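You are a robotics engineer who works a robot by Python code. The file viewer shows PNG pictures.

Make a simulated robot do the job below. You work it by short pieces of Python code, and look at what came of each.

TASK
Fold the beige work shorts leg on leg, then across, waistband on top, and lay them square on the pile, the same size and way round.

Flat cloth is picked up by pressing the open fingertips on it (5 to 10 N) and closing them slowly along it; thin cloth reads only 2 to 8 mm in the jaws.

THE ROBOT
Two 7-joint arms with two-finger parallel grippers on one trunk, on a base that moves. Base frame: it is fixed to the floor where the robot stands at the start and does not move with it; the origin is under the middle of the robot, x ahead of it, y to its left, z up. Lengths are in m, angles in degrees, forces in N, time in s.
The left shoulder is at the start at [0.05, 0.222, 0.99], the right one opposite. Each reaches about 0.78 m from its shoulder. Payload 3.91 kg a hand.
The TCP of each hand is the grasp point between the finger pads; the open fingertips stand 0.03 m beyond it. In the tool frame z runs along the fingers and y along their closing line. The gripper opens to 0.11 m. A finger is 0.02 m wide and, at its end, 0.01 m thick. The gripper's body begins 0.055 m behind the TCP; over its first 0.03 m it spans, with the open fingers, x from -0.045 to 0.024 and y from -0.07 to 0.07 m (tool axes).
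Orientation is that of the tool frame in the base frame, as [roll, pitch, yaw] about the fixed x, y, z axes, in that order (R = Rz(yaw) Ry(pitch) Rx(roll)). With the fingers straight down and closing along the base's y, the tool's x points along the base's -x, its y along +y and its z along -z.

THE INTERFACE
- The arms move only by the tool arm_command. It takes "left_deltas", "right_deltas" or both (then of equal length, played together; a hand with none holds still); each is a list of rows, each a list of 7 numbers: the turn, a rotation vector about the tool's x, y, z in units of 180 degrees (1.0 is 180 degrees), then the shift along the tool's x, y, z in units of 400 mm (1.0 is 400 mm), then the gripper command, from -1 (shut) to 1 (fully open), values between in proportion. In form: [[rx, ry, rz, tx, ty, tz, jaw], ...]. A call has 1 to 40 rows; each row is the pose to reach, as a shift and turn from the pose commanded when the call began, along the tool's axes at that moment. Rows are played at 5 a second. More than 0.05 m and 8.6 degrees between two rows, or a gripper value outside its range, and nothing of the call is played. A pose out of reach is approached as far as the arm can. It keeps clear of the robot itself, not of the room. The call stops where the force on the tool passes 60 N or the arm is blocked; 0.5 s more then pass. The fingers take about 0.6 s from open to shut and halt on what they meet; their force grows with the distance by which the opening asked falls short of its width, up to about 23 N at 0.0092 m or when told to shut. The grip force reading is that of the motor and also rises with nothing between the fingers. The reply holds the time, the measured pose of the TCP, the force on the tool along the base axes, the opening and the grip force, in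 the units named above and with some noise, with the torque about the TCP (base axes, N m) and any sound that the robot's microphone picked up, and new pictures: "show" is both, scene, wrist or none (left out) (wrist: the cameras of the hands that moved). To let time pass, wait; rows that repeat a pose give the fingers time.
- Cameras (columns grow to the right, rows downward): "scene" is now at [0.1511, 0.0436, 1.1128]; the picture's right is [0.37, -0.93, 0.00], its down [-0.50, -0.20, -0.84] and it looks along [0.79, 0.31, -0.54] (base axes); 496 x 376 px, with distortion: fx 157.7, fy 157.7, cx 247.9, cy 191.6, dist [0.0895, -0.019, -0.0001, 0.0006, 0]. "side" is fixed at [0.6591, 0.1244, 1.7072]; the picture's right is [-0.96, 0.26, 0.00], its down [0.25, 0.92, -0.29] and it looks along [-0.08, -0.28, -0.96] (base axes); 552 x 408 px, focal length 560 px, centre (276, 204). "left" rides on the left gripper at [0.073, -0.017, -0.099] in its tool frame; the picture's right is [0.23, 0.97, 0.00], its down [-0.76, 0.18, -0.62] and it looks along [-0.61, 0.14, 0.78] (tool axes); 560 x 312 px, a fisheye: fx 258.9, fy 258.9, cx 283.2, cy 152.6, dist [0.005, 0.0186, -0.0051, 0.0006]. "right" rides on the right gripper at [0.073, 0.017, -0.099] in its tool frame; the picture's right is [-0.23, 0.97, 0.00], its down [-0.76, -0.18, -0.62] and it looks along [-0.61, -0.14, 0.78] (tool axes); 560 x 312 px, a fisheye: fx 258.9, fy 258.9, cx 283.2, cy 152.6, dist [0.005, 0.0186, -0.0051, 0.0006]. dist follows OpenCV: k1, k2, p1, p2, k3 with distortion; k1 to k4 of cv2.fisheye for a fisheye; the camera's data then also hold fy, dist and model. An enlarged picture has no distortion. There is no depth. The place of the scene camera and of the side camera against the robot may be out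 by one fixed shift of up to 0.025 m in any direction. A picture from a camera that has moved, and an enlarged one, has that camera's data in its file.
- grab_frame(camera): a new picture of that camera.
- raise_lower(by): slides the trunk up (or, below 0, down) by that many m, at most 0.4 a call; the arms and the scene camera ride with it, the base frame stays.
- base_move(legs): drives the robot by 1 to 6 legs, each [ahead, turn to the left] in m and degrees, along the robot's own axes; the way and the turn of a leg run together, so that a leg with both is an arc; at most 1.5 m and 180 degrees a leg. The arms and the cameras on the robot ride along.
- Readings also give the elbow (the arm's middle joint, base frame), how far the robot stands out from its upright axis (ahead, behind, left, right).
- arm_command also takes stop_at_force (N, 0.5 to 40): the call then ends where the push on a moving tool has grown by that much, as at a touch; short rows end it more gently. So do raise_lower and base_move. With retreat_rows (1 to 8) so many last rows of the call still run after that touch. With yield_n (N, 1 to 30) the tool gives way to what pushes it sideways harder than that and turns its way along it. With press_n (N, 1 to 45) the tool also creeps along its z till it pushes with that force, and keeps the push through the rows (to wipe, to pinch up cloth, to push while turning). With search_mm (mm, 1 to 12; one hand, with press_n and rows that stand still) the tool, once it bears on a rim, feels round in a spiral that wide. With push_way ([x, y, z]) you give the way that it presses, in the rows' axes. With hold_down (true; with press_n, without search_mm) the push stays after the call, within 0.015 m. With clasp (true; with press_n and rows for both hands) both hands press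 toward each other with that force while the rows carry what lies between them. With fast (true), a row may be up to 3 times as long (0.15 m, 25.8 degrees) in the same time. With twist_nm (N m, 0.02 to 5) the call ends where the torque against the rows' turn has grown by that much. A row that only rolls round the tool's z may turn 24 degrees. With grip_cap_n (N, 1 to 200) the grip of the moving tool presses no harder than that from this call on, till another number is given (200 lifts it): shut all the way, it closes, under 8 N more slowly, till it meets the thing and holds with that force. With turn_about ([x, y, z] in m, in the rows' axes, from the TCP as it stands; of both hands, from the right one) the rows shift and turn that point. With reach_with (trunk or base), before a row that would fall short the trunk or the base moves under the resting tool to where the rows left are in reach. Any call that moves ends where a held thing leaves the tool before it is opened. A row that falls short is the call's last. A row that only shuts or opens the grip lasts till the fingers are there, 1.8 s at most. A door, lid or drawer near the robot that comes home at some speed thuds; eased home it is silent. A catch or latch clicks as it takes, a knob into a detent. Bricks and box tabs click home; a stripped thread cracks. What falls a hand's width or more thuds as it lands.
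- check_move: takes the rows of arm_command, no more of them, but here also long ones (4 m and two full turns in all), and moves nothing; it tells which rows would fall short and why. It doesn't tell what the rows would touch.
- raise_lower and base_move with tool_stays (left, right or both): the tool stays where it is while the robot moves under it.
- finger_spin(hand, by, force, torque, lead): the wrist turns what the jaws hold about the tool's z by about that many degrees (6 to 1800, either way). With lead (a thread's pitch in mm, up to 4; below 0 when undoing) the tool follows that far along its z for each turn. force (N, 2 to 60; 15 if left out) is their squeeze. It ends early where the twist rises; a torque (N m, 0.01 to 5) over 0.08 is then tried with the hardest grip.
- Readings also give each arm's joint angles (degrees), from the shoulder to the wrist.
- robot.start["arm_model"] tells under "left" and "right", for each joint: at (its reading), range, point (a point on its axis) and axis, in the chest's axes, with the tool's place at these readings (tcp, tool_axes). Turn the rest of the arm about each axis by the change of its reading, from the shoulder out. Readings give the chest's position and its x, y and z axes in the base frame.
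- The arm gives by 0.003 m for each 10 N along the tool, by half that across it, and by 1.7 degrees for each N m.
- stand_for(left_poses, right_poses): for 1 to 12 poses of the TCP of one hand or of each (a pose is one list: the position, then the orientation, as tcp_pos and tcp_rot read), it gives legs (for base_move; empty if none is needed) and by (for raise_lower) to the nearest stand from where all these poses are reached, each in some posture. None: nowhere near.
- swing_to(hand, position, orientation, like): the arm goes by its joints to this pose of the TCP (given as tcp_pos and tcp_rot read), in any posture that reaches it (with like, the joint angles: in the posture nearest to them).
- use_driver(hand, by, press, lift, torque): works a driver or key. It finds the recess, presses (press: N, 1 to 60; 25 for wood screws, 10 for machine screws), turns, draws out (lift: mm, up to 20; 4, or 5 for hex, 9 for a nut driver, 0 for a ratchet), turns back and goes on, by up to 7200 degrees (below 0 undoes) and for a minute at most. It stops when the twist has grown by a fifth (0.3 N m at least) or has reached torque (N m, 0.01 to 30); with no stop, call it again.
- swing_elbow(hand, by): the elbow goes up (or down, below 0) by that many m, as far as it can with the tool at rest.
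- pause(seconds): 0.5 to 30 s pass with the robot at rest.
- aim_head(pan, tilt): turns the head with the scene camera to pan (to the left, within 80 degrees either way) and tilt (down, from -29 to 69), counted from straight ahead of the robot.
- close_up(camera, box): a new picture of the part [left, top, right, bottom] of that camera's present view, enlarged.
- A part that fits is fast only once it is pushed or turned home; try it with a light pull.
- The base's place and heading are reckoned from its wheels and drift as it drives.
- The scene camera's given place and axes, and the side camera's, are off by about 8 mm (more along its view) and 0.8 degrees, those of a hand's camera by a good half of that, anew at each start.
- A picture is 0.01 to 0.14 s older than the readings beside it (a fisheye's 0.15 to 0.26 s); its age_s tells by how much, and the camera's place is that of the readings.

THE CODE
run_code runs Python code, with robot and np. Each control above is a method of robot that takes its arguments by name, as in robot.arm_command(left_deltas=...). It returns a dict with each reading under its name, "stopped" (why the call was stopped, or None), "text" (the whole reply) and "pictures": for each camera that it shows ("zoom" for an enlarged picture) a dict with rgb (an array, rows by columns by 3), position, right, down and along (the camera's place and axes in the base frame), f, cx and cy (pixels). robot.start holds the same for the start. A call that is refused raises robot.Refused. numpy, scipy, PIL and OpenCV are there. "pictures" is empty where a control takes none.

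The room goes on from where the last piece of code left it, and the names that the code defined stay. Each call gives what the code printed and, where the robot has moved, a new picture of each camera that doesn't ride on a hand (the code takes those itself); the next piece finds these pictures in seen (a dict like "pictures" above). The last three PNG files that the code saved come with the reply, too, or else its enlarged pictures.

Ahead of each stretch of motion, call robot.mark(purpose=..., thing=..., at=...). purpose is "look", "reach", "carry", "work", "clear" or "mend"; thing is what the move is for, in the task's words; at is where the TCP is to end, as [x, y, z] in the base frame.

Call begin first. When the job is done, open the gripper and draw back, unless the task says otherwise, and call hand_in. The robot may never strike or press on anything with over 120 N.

Request:
begin()

```text
The code runs in /workdir/runs/start0.
clock: 0.0
left_tcp_pos: [0.3054, 0.1527, 1.1234]
left_tcp_rot: [-179.9, 0.0, -179.9]
left_force: [0.0, 0.0, 0.0]
left_moment: [0.0, 0.0, 0.0]
left_gripper_width: 0.11
left_gripper_force: 0.0
left_joint angles: [157.4, 35.7, -111.3, 97.2, -35.0, 105.3, -121.2]
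left_elbow: [0.154, 0.381, 1.221]
right_tcp_pos: [0.3116, -0.1393, 1.0521]
right_tcp_rot: [-180.0, 0.0, 180.0]
right_force: [0.0, 0.0, 0.0]
right_moment: [0.0, 0.0, 0.0]
right_gripper_width: 0.11
right_gripper_force: 0.1
right_joint angles: [145.5, 39.4, -104.1, 109.1, -43.1, 98.1, -112.3]
right_elbow: [0.191, -0.396, 1.187]
trunk travel left (down, up): [-0.232, 0.25]
robot x, y, heading: [0.0002, -0.0009, -0.4]
stands out: [0.36, 0.29, 0.45, 0.46]
chest position: [0.0, -0.0, 0.9905]
chest axes: [[1.0, 0.0, 0.0], [0.0, 1.0, 0.0], [0.0, 0.0, 1.0]]
head pan, tilt: [21.4, 32.4]
at 0 s; pictures: scene, side
```

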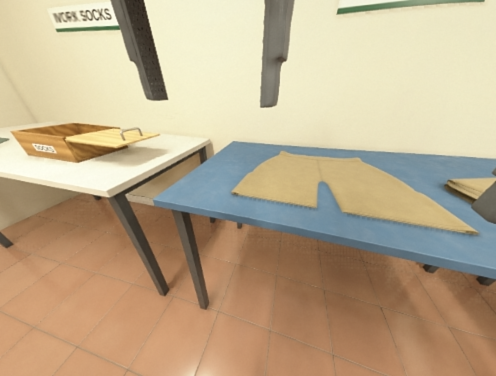

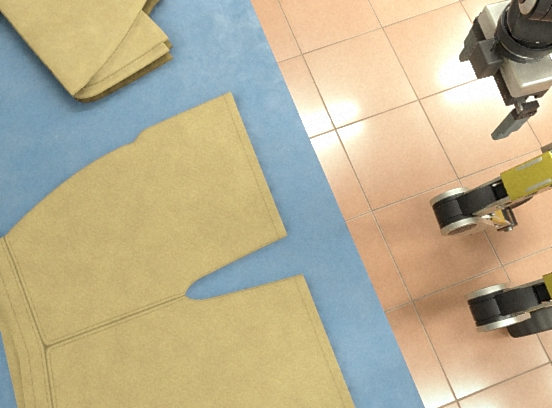

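```python
import numpy as np, cv2
from PIL import Image
print(robot.start.keys())
for k,v in robot.start['pictures'].items():
    print(k,{a:(b if a!='rgb' else b.shape) for a,b in v.items()})
print(robot.start['arm_model'])
for c in ['scene','side','left','right']:
    r=robot.grab_frame(camera=c)
    p=r['pictures'][c]
    print(c,{a:(b if a!='rgb' else b.shape) for a,b in p.items()})
    if c!='side':
        Image.fromarray(p['rgb']).resize((p['rgb'].shape[1]*2,p['rgb'].shape[0]*2),Image.LANCZOS).save(c+'.png')
```

```text
dict_keys(['stopped', 'text', 'clock', 'left_tcp_pos', 'left_tcp_rot', 'left_force', 'left_moment', 'left_gripper_width', 'left_gripper_force', 'left_joint angles', 'left_elbow', 'right_tcp_pos', 'right_tcp_rot', 'right_force', 'right_moment', 'right_gripper_width', 'right_gripper_force', 'right_joint angles', 'right_elbow', 'trunk travel left (down, up)', 'robot x, y, heading', 'stands out', 'chest position', 'chest axes', 'head pan, tilt', 'pictures', 'arm_model'])
scene {'position': array([0.1511, 0.0436, 1.1128]), 'right': array([ 0.3655, -0.9308,  0.    ]), 'down': array([-0.4991, -0.196 , -0.8441]), 'along': array([ 0.7857,  0.3085, -0.5362]), 'f': 157.7, 'cx': 247.9, 'cy': 191.6, 'fy': 157.7, 'dist': array([ 0.0895, -0.019 , -0.0001,  0.0006,  0.    ]), 'model': 'radial', 'age_s': 0.023, 'rgb': (376, 496, 3)}
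right {'position': array([ 0.2385, -0.1227,  1.1515]), 'right': array([ 2.269e-01,  9.740e-01, -3.000e-04]), 'down': array([ 0.762 , -0.1773,  0.6227]), 'along': array([ 0.6064, -0.1416, -0.7825]), 'f': 258.9, 'cx': 283.2, 'cy': 152.6, 'fy': 258.9, 'dist': array([ 0.005 ,  0.0186, -0.0051,  0.0006]), 'model': 'fisheye', 'age_s': 0.174, 'rgb': (312, 560, 3)}
left {'position': array([0.2318, 0.1358, 1.2221]), 'right': array([-0.2289,  0.9735, -0.0022]), 'down': array([0.7614, 0.1804, 0.6227]), 'along': array([ 0.6065,  0.1409, -0.7825]), 'f': 258.9, 'cx': 283.2, 'cy': 152.6, 'fy': 258.9, 'dist': array([ 0.005 ,  0.0186, -0.0051,  0.0006]), 'model': 'fisheye', 'age_s': 0.179, 'rgb': (312, 560, 3)}
side {'position': array([0.6591, 0.1244, 1.7072]), 'right': array([-0.9643,  0.2649,  0.    ]), 'down': array([ 0.2536,  0.9234, -0.2881]), 'along': array([-0.0763, -0.2778, -0.9576]), 'f': 560.5, 'cx': 276.0, 'cy': 204.0, 'age_s': 0.031, 'rgb': (408, 552, 3)}
{'left': {'at': [157.43, 35.68, -111.27, 97.15, -34.96, 105.34, -121.21], 'range': [[-66.0, 170.0], [-23.0, 147.0], [-147.0, 147.0], [2.0, 144.0], [-164.0, 164.0], [-115.0, 115.0], [-172.0, 172.0]], 'point': [[0.05, 0.1578, 0.0], [0.05, 0.2222, 0.0], [0.0778, 0.2743, 0.067], [0.1537, 0.3807, 0.2305], [0.2073, 0.3144, 0.2708], [0.3054, 0.1531, 0.323], [0.3054, 0.153, 0.268]], 'axis': [[0.0, -1.0, 0.0], [-0.9234, 0.0, 0.3839], [-0.3118, -0.5832, -0.7501], [0.7792, 0.2947, -0.5531], [-0.5006, 0.8237, -0.2663], [0.8547, 0.5191, -0.001], [-0.0001, 0.0021, 1.0]], 'slides': [False, False, False, False, False, False, False], 'tcp': [0.3054, 0.1527, 0.133], 'tool_axes': [[-1.0, -0.0011, -0.0001], [-0.0011, 1.0, -0.0021], [0.0001, -0.0021, -1.0]]}, 'right': {'at': [145.46, 39.36, -104.12, 109.08, -43.14, 98.06, -112.33], 'range': [[-66.0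, 170.0], [-23.0, 147.0], [-147.0, 147.0], [2.0, 144.0], [-164.0, 164.0], [-115.0, 115.0], [-172.0, 172.0]], 'point': [[0.05, -0.1578, 0.0], [0.05, -0.2222, 0.0], [0.0891, -0.2789, 0.0569], [0.1915, -0.396, 0.1969], [0.238, -0.3187, 0.2242], [0.3117, -0.1393, 0.2516], [0.3117, -0.1393, 0.1966]], 'axis': [[0.0, -1.0, 0.0], [0.8237, 0.0, -0.567], [0.4384, -0.6342, 0.6368], [-0.7111, 0.1886, 0.6773], [0.3763, 0.9159, 0.14], [-0.925, 0.38, 0.0003], [-0.0003, 0.0, -1.0]], 'slides': [False, False, False, False, False, False, False], 'tcp': [0.3116, -0.1393, 0.0616], 'tool_axes': [[-1.0, 0.0, 0.0003], [0.0, 1.0, 0.0], [-0.0003, 0.0, -1.0]]}}
scene {'position': array([0.1511, 0.0436, 1.1128]), 'right': array([ 0.3655, -0.9308,  0.    ]), 'down': array([-0.4991, -0.196 , -0.8441]), 'along': array([ 0.7857,  0.3085, -0.5362]), 'f': 157.7, 'cx': 247.9, 'cy': 191.6, 'fy': 157.7, 'dist': array([ 0.0895, -0.019 , -0.0001,  0.0006,  0.    ]), 'model': 'radial', 'age_s': 0.023, 'rgb': (376, 496, 3)}
side {'position': array([0.6591, 0.1244, 1.7072]), 'right': array([-0.9643,  0.2649,  0.    ]), 'down': array([ 0.2536,  0.9234, -0.2881]), 'along': array([-0.0763, -0.2778, -0.9576]), 'f': 560.5, 'cx': 276.0, 'cy': 204.0, 'age_s': 0.031, 'rgb': (408, 552, 3)}
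left {'position': array([0.2318, 0.1358, 1.2221]), 'right': array([-0.2289,  0.9735, -0.0022]), 'down': array([0.7614, 0.1804, 0.6227]), 'along': array([ 0.6065,  0.1409, -0.7825]), 'f': 258.9, 'cx': 283.2, 'cy': 152.6, 'fy': 258.9, 'dist': array([ 0.005 ,  0.0186, -0.0051,  0.0006]), 'model': 'fisheye', 'age_s': 0.179, 'rgb': (312, 560, 3)}
right {'position': array([ 0.2385, -0.1227,  1.1515]), 'right': array([ 2.269e-01,  9.740e-01, -3.000e-04]), 'down': array([ 0.762 , -0.1773,  0.6227]), 'along': array([ 0.6064, -0.1416, -0.7825]), 'f': 258.9, 'cx': 283.2, 'cy': 152.6, 'fy': 258.9, 'dist': array([ 0.005 ,  0.0186, -0.0051,  0.0006]), 'model': 'fisheye', 'age_s': 0.174, 'rgb': (312, 560, 3)}
at 0 s; pictures: scene.png, left.png, right.png
```

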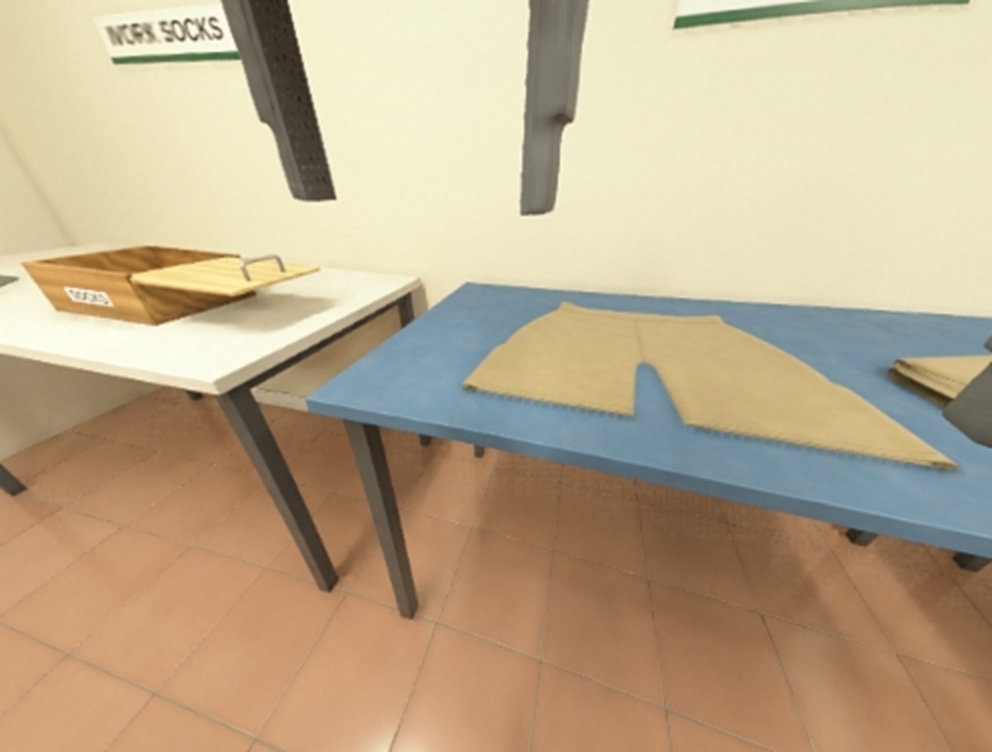

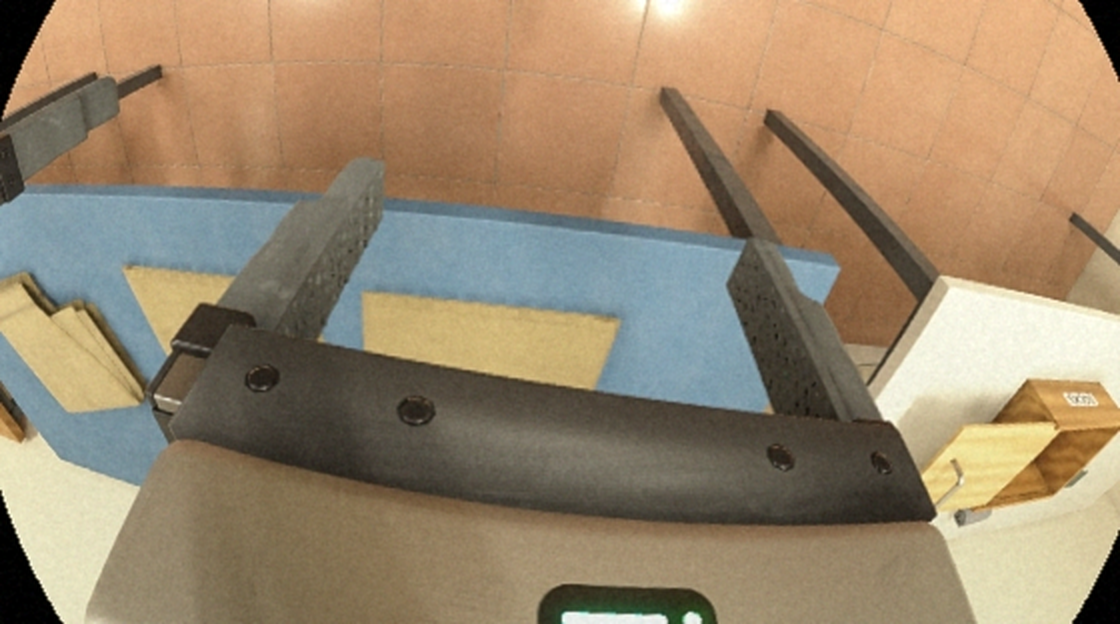

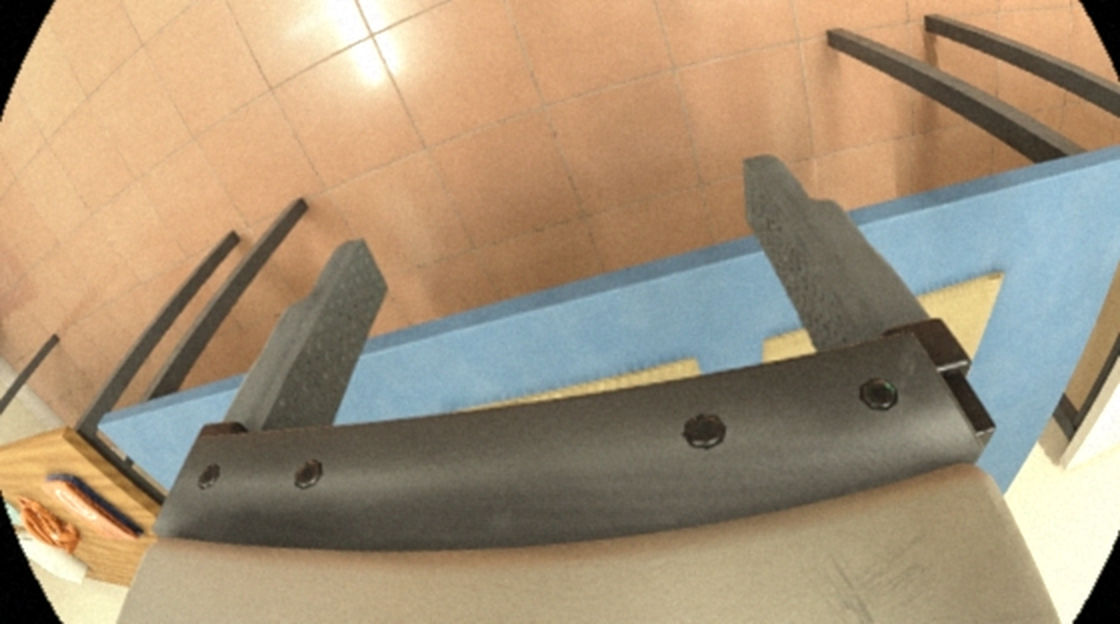

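```python
def ray(p,uv):
    uv=np.array(uv,float).reshape(-1,1,2)
    K=np.array([[p['f'],0,p['cx']],[0,p.get('fy',p['f']),p['cy']],[0,0,1]])
    if p.get('model')=='fisheye':
        n=cv2.fisheye.undistortPoints(uv,K,np.array(p['dist'],float)).reshape(-1,2)
    elif 'dist' in p:
        n=cv2.undistortPointsIter(uv,K,np.array(p['dist'],float),None,None,(3,100,1e-9)).reshape(-1,2)
    else:
        n=(uv.reshape(-1,2)-[p['cx'],p['cy']])/p['f']
    d=n[:,:1]*p['right']+n[:,1:]*p['down']+p['along']
    return d/np.linalg.norm(d,axis=1,keepdims=True)
def onz(p,uv,z):
    d=ray(p,uv); t=(z-p['position'][2])/d[:,2]
    return p['position']+d*t[:,None]
def proj(p,P):
    P=np.array(P,float).reshape(-1,3)-p['position']
    c=np.stack([P@p['right'],P@p['down'],P@p['along']],1)
    K=np.array([[p['f'],0,p['cx']],[0,p.get('fy',p['f']),p['cy']],[0,0,1]])
    if p.get('model')=='fisheye':
        r=np.hypot(c[:,0],c[:,1]); th=np.arctan2(r,c[:,2]); k=p['dist']
        td=th*(1+k[0]*th**2+k[1]*th**4+k[2]*th**6+k[3]*th**8)
        s=td/np.maximum(r,1e-9)
        return np.stack([c[:,0]*s*p['f']+p['cx'],c[:,1]*s*p['f']+p['cy']],1)
    x=c[:,0]/c[:,2];y=c[:,1]/c[:,2]
    if 'dist' in p:
        k=p['dist'];r2=x*x+y*y;g=1+k[0]*r2+k[1]*r2**2+k[4]*r2**3
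        x,y=x*g+2*k[2]*x*y+k[3]*(r2+2*x*x),y*g+k[2]*(r2+2*y*y)+2*k[3]*x*y
        bad=(r2>4.5)|(c[:,2]<=0); x=np.where(bad,-9,x);y=np.where(bad,-9,y)
    return np.stack([x*p['f']+p['cx'],y*p['f']+p['cy']],1)
def tri(obs):
    A=np.zeros((3,3));b=np.zeros(3);L=[]
    for p,uv in obs:
        d=ray(p,uv)[0];M=np.eye(3)-np.outer(d,d);A+=M;b+=M@p['position'];L.append((M,p['position']))
    X=np.linalg.solve(A,b)
    return X,[round(float(np.linalg.norm(M@(X-o))),4) for M,o in L]
def save(p,name,s=2):
    a=p['rgb'] if isinstance(p,dict) else p
    Image.fromarray(a).resize((int(a.shape[1]*s),int(a.shape[0]*s)),Image.LANCZOS).save(name)
def grab(c): return robot.grab_frame(camera=c)['pictures'][c]
def zoom(c,box): return robot.close_up(camera=c,box=box)['pictures']['zoom']
P0={c:grab(c) for c in ['scene','side','left','right']}
z1=zoom('side',[0,0,240,180]); print({a:(b if a!='rgb' else b.shape) for a,b in z1.items()})
z2=zoom('scene',[400,140,496,240])
z3=zoom('left',[0,110,110,230])
save(z1,'a.png',1.5);save(z2,'b.png',1.5);save(z3,'c.png',1.5)
```

```text
{'position': array([0.6591, 0.1244, 1.7072]), 'right': array([-0.9643,  0.2649,  0.    ]), 'down': array([ 0.2536,  0.9234, -0.2881]), 'along': array([-0.0763, -0.2778, -0.9576]), 'f': 1270.4, 'cx': 625.6, 'cy': 462.4, 'age_s': 0.031, 'rgb': (408, 552, 3)}
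at 0 s; pictures: a.png, b.png, c.png
```

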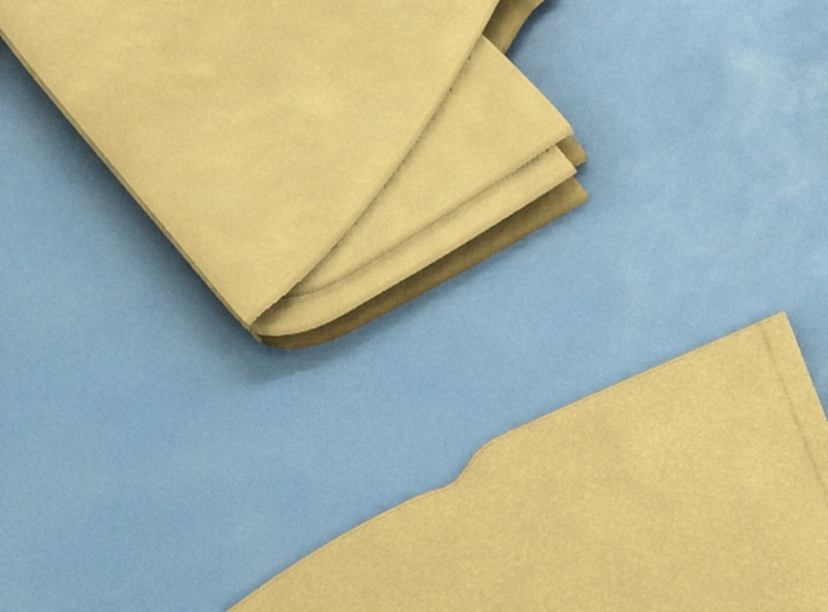

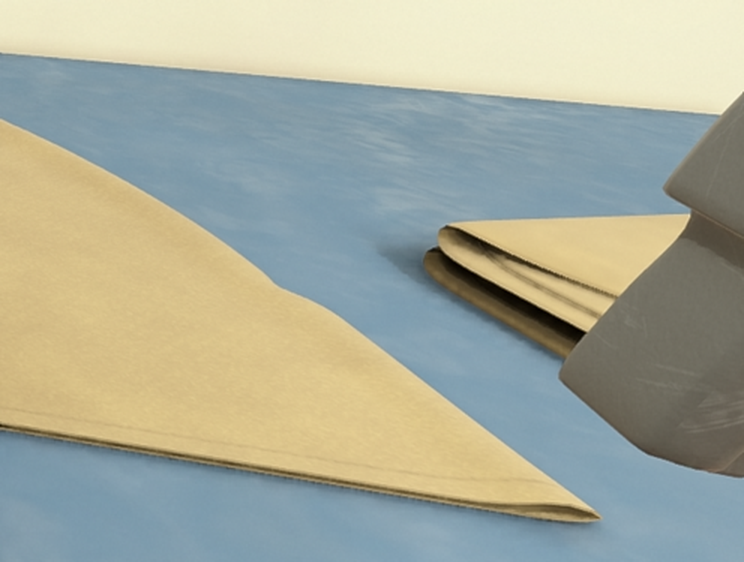

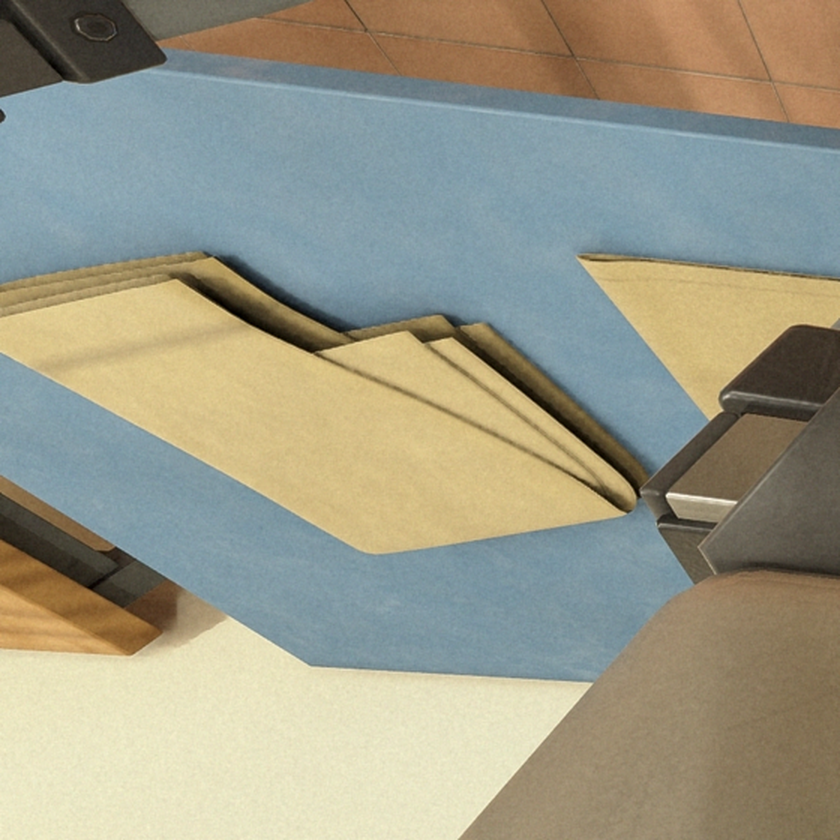

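```python
S,D,L,R=P0['scene'],P0['side'],P0['left'],P0['right']
print(tri([(S,(478,233)),(D,(231,92)),(L,(61.5,133))]))
print(tri([(S,(343.5,212)),(D,(286,235))]))
print(tri([(S,(316.5,207)),(D,(303,275)),(L,(181,146.5))]))
print(tri([(S,(232,193)),(L,(310,159.5)),(R,(501,136))]))
print(tri([(S,(322,181)),(D,(187,293))]))
def ortho(p,z,x0=0.35,x1=1.15,y0=-0.8,y1=0.7,res=0.0015,grid=True):
    xs=np.arange(x1,x0,-res);ys=np.arange(y1,y0,-res)
    X,Y=np.meshgrid(xs,ys,indexing='ij')
    uv=proj(p,np.stack([X.ravel(),Y.ravel(),np.full(X.size,z)],1)).astype(np.float32)
    im=cv2.remap(p['rgb'],uv[:,0].reshape(X.shape),uv[:,1].reshape(X.shape),cv2.INTER_CUBIC)
    if grid:
        im=im.copy(); ov=im.copy()
        st=0.1 if res>0.0009 else 0.05
        for x in np.arange(np.ceil(x0/st)*st,x1,st):
            r=int(round((x1-x)/res));cv2.line(ov,(0,r),(im.shape[1],r),(255,0,0),1);cv2.putText(im,'%.2f'%x,(2,r-2),0,0.4,(255,0,0),1);cv2.putText(ov,'%.2f'%x,(2,r-2),0,0.4,(255,0,0),1)
        for y in np.arange(np.ceil(y0/st)*st,y1,st):
            c=int(round((y1-y)/res));cv2.line(ov,(c,0),(c,im.shape[0]),(255,0,0),1);cv2.putText(im,'%.2f'%y,(c+2,12),0,0.4,(255,0,0),1);cv2.putText(ov,'%.2f'%y,(c+2,12),0,0.4,(255,0,0),1)
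        im=cv2.addWeighted(im,0.65,ov,0.35,0)
    return im
```

```text
(array([ 0.61351726, -0.34719078,  0.81558775]), [0.0007, 0.0074, 0.0072])
(array([ 0.58628185, -0.07885455,  0.81488139]), [0.0002, 0.0002])
(array([ 0.57883115, -0.00581679,  0.81698268]), [0.0025, 0.0025, 0.0049])
(array([0.56305792, 0.26750844, 0.80804459]), [0.0033, 0.0048, 0.002])
(array([ 0.76320135, -0.02632769,  0.81530868]), [0.0032, 0.0032])
at 0 s; pictures: none, as the robot has not moved
```

```python
save(ortho(S,0.813),'a.png',1);save(ortho(D,0.813),'b.png',1);save(ortho(z3,0.835),'c.png',1)
```

```text
at 0 s; pictures: a.png, b.png, c.png
```

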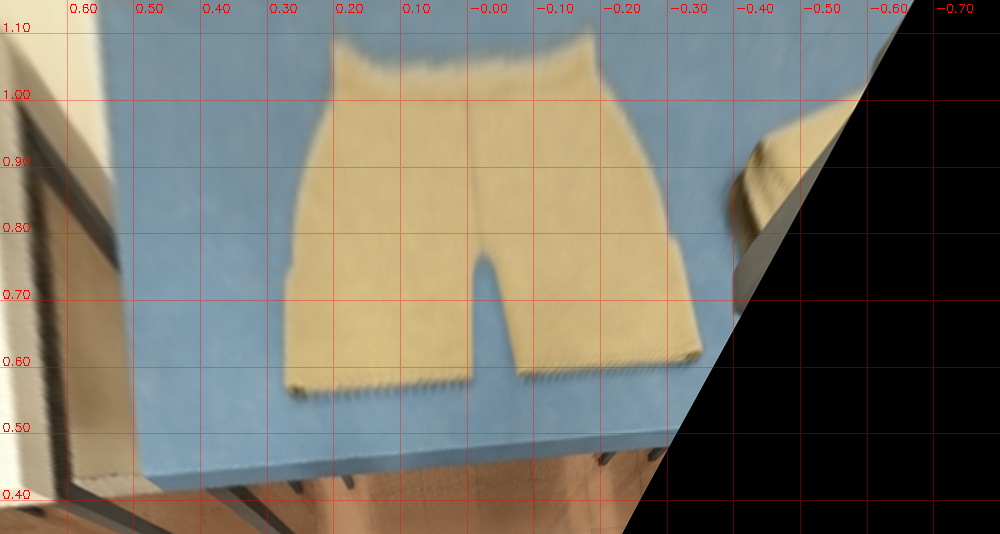

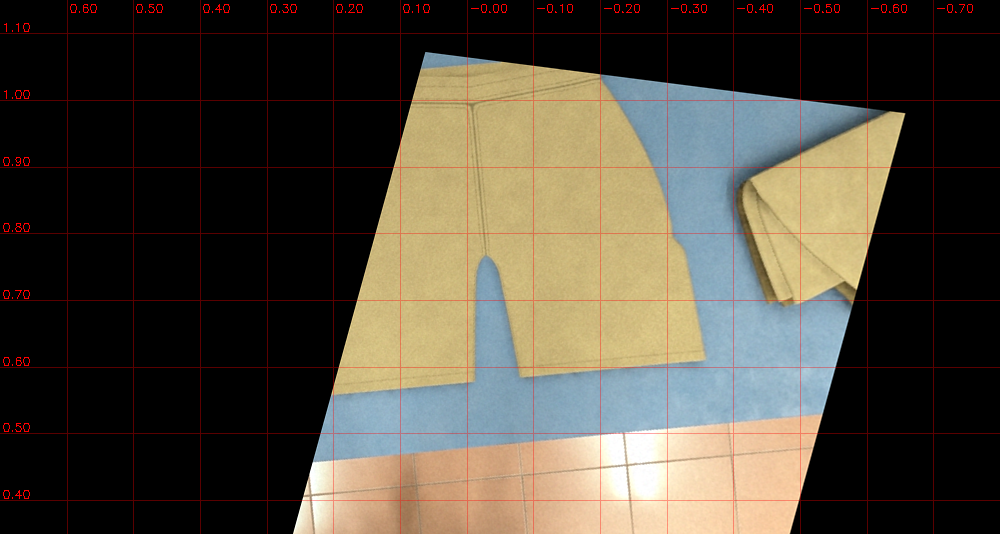

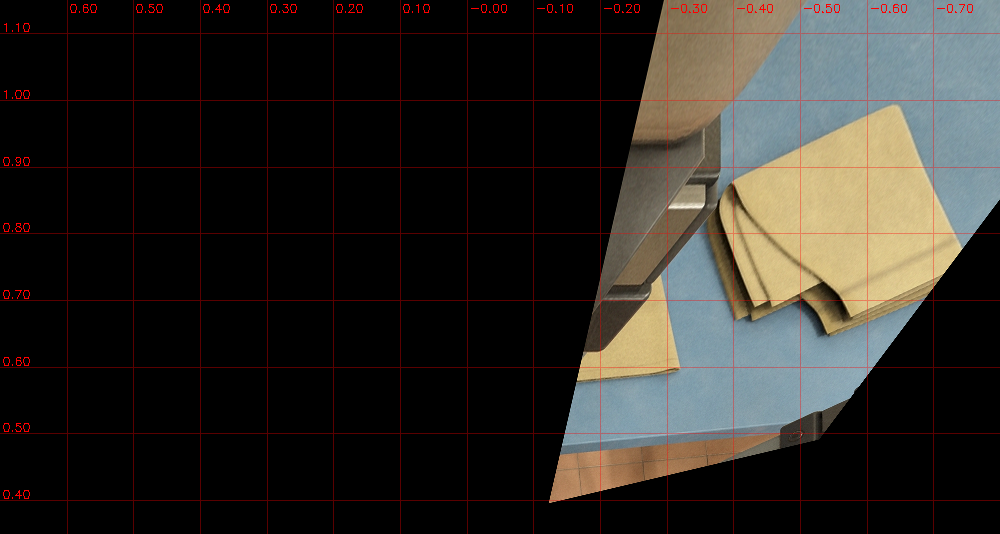

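```python
from scipy.spatial.transform import Rotation as Rot
def Rm(rpy): return Rot.from_euler('xyz',rpy,degrees=True).as_matrix()
def rpy(Rr): return Rot.from_matrix(Rr).as_euler('xyz',degrees=True).tolist()
R0=np.array([[-1,0,0],[0,1,0],[0,0,-1.]])
def ori(yaw=0,tilt=0,roll=0):
    # tilt>0: fingers point ahead (along the yaw direction); roll about the tool z
    return Rot.from_euler('z',yaw,degrees=True).as_matrix()@Rot.from_euler('y',-tilt,degrees=True).as_matrix()@R0@Rot.from_euler('z',roll,degrees=True).as_matrix()
print(ori(0,30)[:,2])
for x in [0.7,0.8,0.9,1.0,1.05,1.1]:
    for t in [0,35]:
        try:
            r=robot.stand_for(left_poses=[[x,0.17,0.84]+rpy(ori(0,t))])
            print(x,t,r['text'])
        except Exception as e: print(x,t,e)
save(zoom('side',[380,150,552,380]),'a.png',1.5)
save(zoom('scene',[120,130,320,330]),'b.png',1.5)
save(zoom('scene',[340,180,496,330]),'c.png',1.5)
```

```text
[ 0.5        0.        -0.8660254]
0.7 0 legs: [[0.225, 0.0]]
by: 0.0
0.7 35 legs: [[0.075, 0.0]]
by: 0.0
0.8 0 legs: [[0.3, 0.0]]
by: 0.0
0.8 35 legs: [[0.225, 0.0]]
by: 0.0
0.9 0 legs: [[0.3, 0.0], [0.0, -30.0]]
by: 0.0
0.9 35 legs: [[0.3, 0.0]]
by: 0.0
1.0 0 legs: [[0.375, 0.0], [0.0, -60.0]]
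by: -0.1
1.0 35 legs: [[0.0, -21.8], [0.4039, 0.0], [0.0, 21.8]]
by: 0.0
1.05 0 legs: [[0.0, 11.3], [0.3824, 0.0], [0.0, -71.3]]
by: -0.1
1.05 35 legs: [[0.375, 0.0], [0.0, -15.0]]
by: -0.1
1.1 0 legs: [[0.0, 11.3], [0.3824, 0.0], [0.0, -71.3]]
by: -0.1
1.1 35 legs: [[0.375, 0.0], [0.0, -30.0]]
by: -0.1
at 0 s; pictures: scene, side, a.png, b.png, c.png
```

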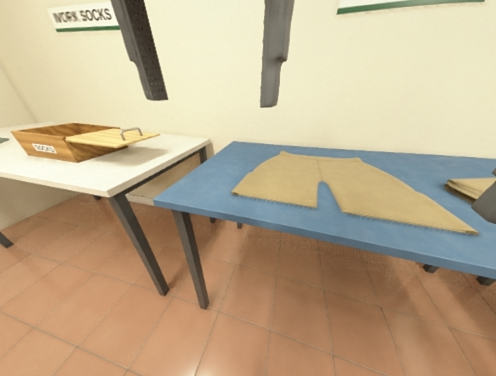

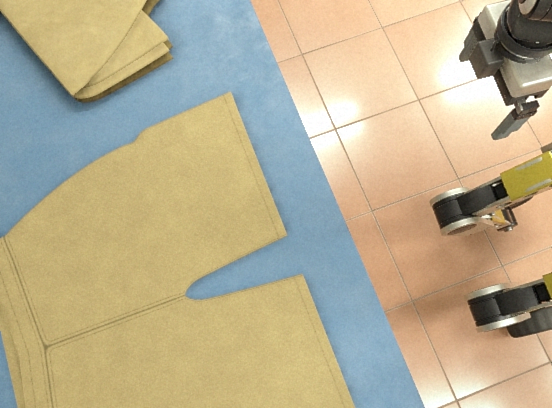

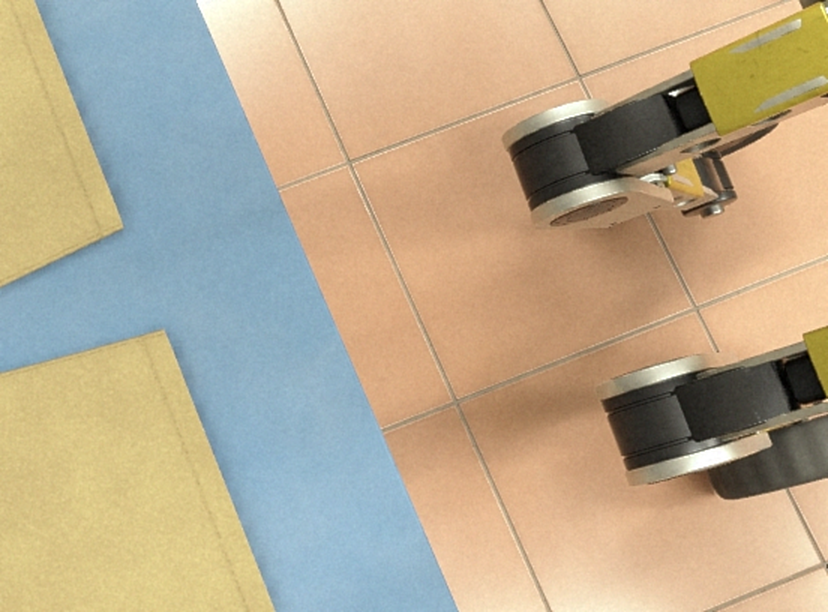

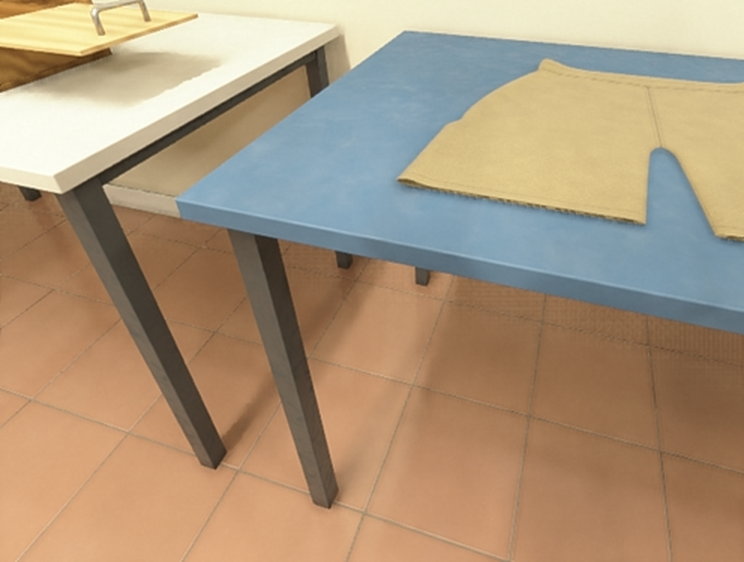

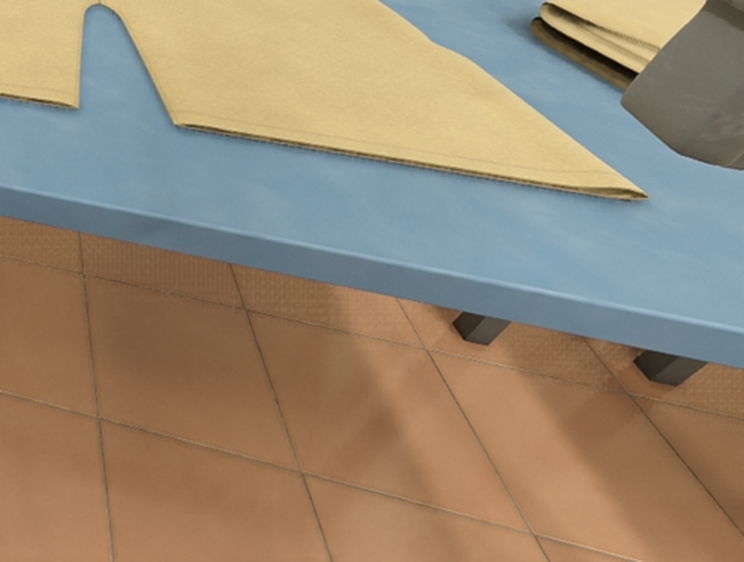

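```python
for x in [1.2,1.3,1.5]:
    r=robot.stand_for(left_poses=[[x,0.17,0.84]+rpy(ori(0,0))]); print(x,r['text'])
z4=zoom('left',[0,115,80,215]); z5=zoom('side',[50,0,190,110]); z6=zoom('left',[0,100,50,180])
save(z4,'a.png',1.5);save(z5,'b.png',2);save(z6,'c.png',1.5)
for z in (z3,z4,z5,z6):print({a:(b if a!='rgb' else b.shape) for a,b in z.items()})
```

```text
1.2 legs: None
by: None
1.3 legs: None
by: None
1.5 legs: None
by: None
{'position': array([0.2318, 0.1358, 1.2221]), 'right': array([-0.2289,  0.9735, -0.0022]), 'down': array([0.7614, 0.1804, 0.6227]), 'along': array([ 0.6065,  0.1409, -0.7825]), 'f': 493.7, 'cx': 947.9, 'cy': 219.0, 'age_s': 0.179, 'rgb': (560, 560, 3)}
{'position': array([0.2318, 0.1358, 1.2221]), 'right': array([-0.2289,  0.9735, -0.0022]), 'down': array([0.7614, 0.1804, 0.6227]), 'along': array([ 0.6065,  0.1409, -0.7825]), 'f': 623.2, 'cx': 1174.4, 'cy': 226.8, 'age_s': 0.179, 'rgb': (560, 560, 3)}
{'position': array([0.6591, 0.1244, 1.7072]), 'right': array([-0.9643,  0.2649,  0.    ]), 'down': array([ 0.2536,  0.9234, -0.2881]), 'along': array([-0.0763, -0.2778, -0.9576]), 'f': 2078.9, 'cx': 854.6, 'cy': 756.7, 'age_s': 0.031, 'rgb': (408, 552, 3)}
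{'position': array([0.2318, 0.1358, 1.2221]), 'right': array([-0.2289,  0.9735, -0.0022]), 'down': array([0.7614, 0.1804, 0.6227]), 'along': array([ 0.6065,  0.1409, -0.7825]), 'f': 884.6, 'cx': 1650.7, 'cy': 354.6, 'age_s': 0.179, 'rgb': (560, 560, 3)}
at 0 s; pictures: scene, side, a.png, b.png, c.png
```

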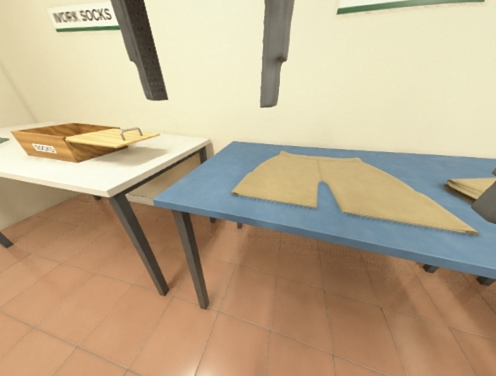

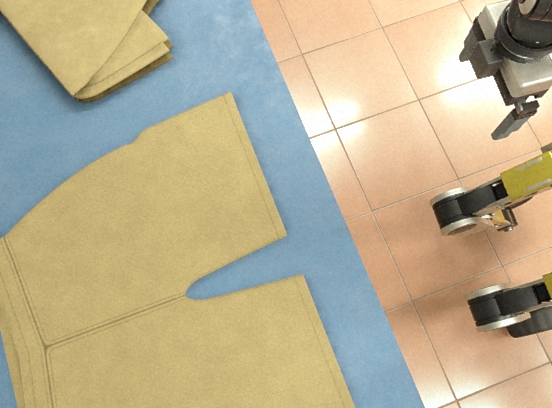

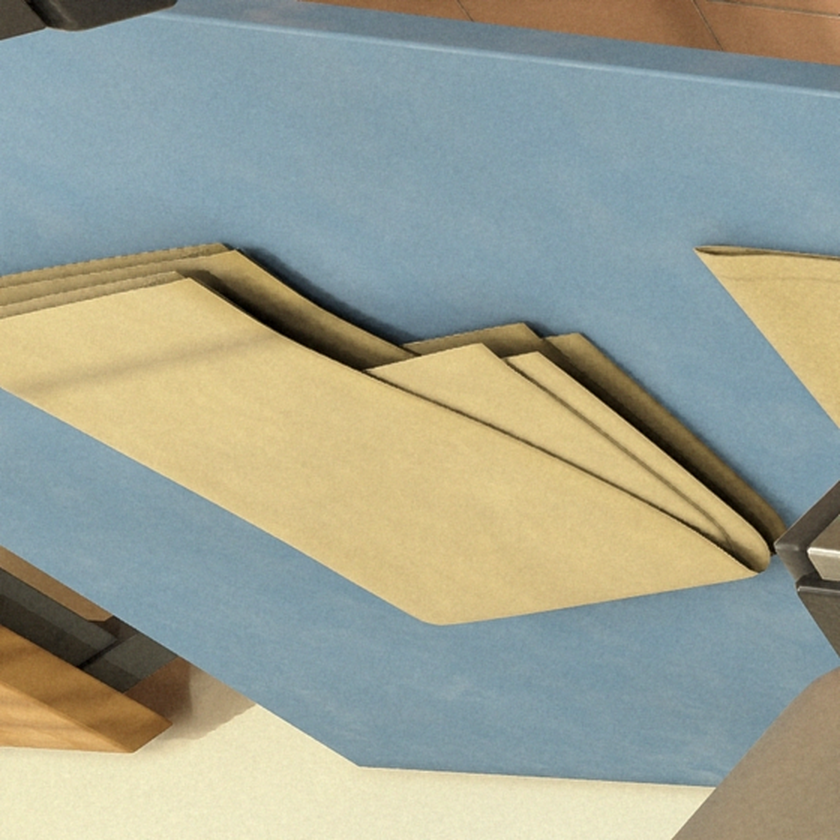

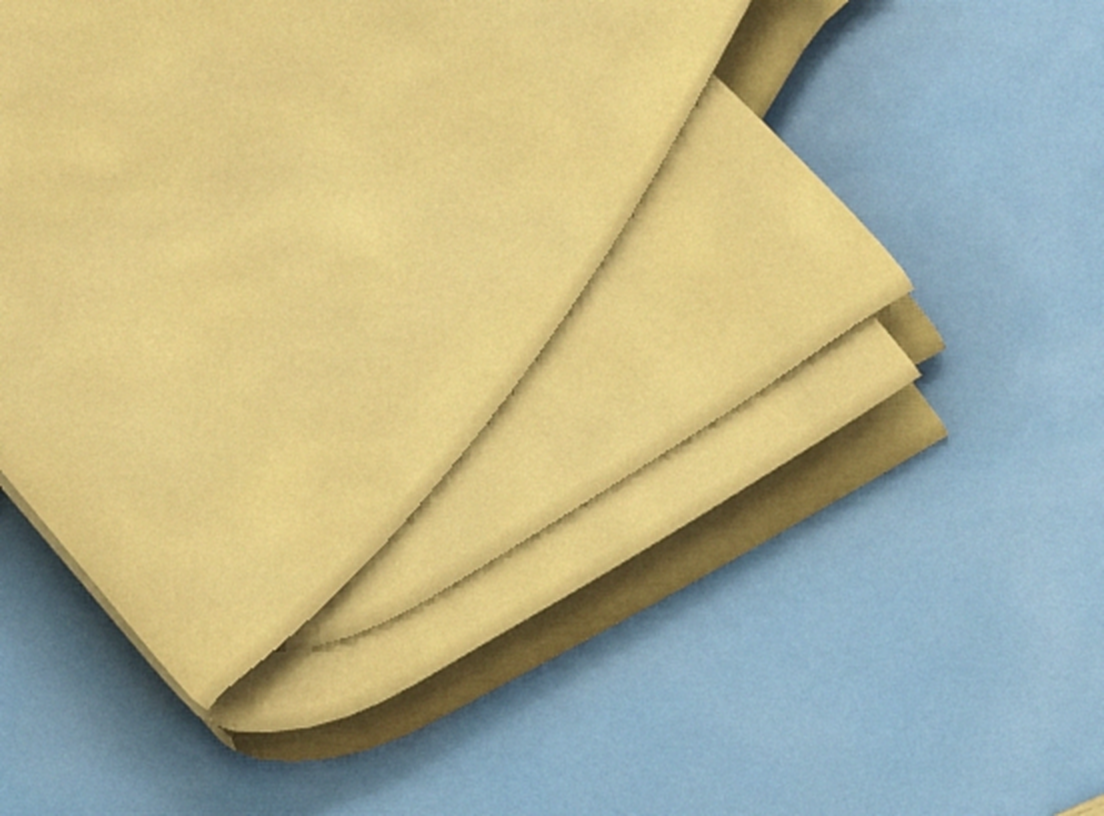

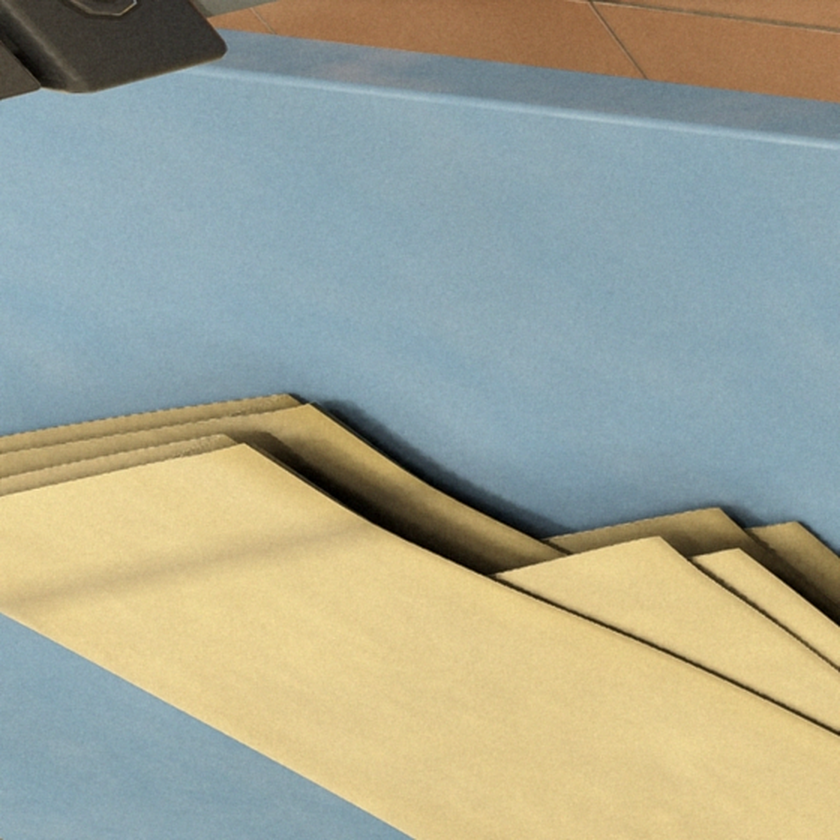

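```python
def sc(uv,s): return ((uv[0]+0.5)/s-0.5,(uv[1]+0.5)/s-0.5)
for n,a,b in [('top hem up',(913,289),(484,344)),('top hem low',(920,376),(540,352)),('bot hem up',(945,347),(526,323)),('bot hem low',(947,437),(582,333)),('foldL',(212,708),(758,572))]:
    print(n,tri([(z5,sc(a,2)),(z4,sc(b,1.5))]))
print(tri([(z5,sc((212,708),2)),(z2,sc((446,225),1.5))]))
print(tri([(D,(231,92)),(z4,sc((695,249),1.5)),]),tri([(D,(231,92)),(z2,sc((600,518),1.5)),]))
save(ortho(z4,0.845,0.55,1.1,-0.85,-0.25,0.0007),'a.png',1)
save(ortho(z1,0.845,0.55,1.1,-0.85,-0.25,0.0007),'b.png',1)
z7=zoom('scene',[225,140,405,230]);
save(ortho(z7,0.815,0.5,1.15,-0.4,0.35,0.0008),'c.png',1)
```

```text
top hem up (array([ 0.69624538, -0.47195664,  0.83094802]), [0.0064, 0.0064])
top hem low (array([ 0.69973877, -0.45039605,  0.82755233]), [0.0064, 0.0064])
bot hem up (array([ 0.69274701, -0.4652048 ,  0.81461231]), [0.0065, 0.0065])
bot hem low (array([ 0.69755247, -0.44309066,  0.81120175]), [0.0062, 0.0062])
foldL (array([ 0.87556857, -0.40296688,  0.83576413]), [0.006, 0.006])
(array([ 0.87422783, -0.40429421,  0.83684676]), [0.0039, 0.0039])
(array([ 0.61324827, -0.34762298,  0.81724373]), [0.0062, 0.0062]) (array([ 0.61136155, -0.35026829,  0.81805525]), [0.0029, 0.0029])
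at 0 s; pictures: a.png, b.png, c.png
```

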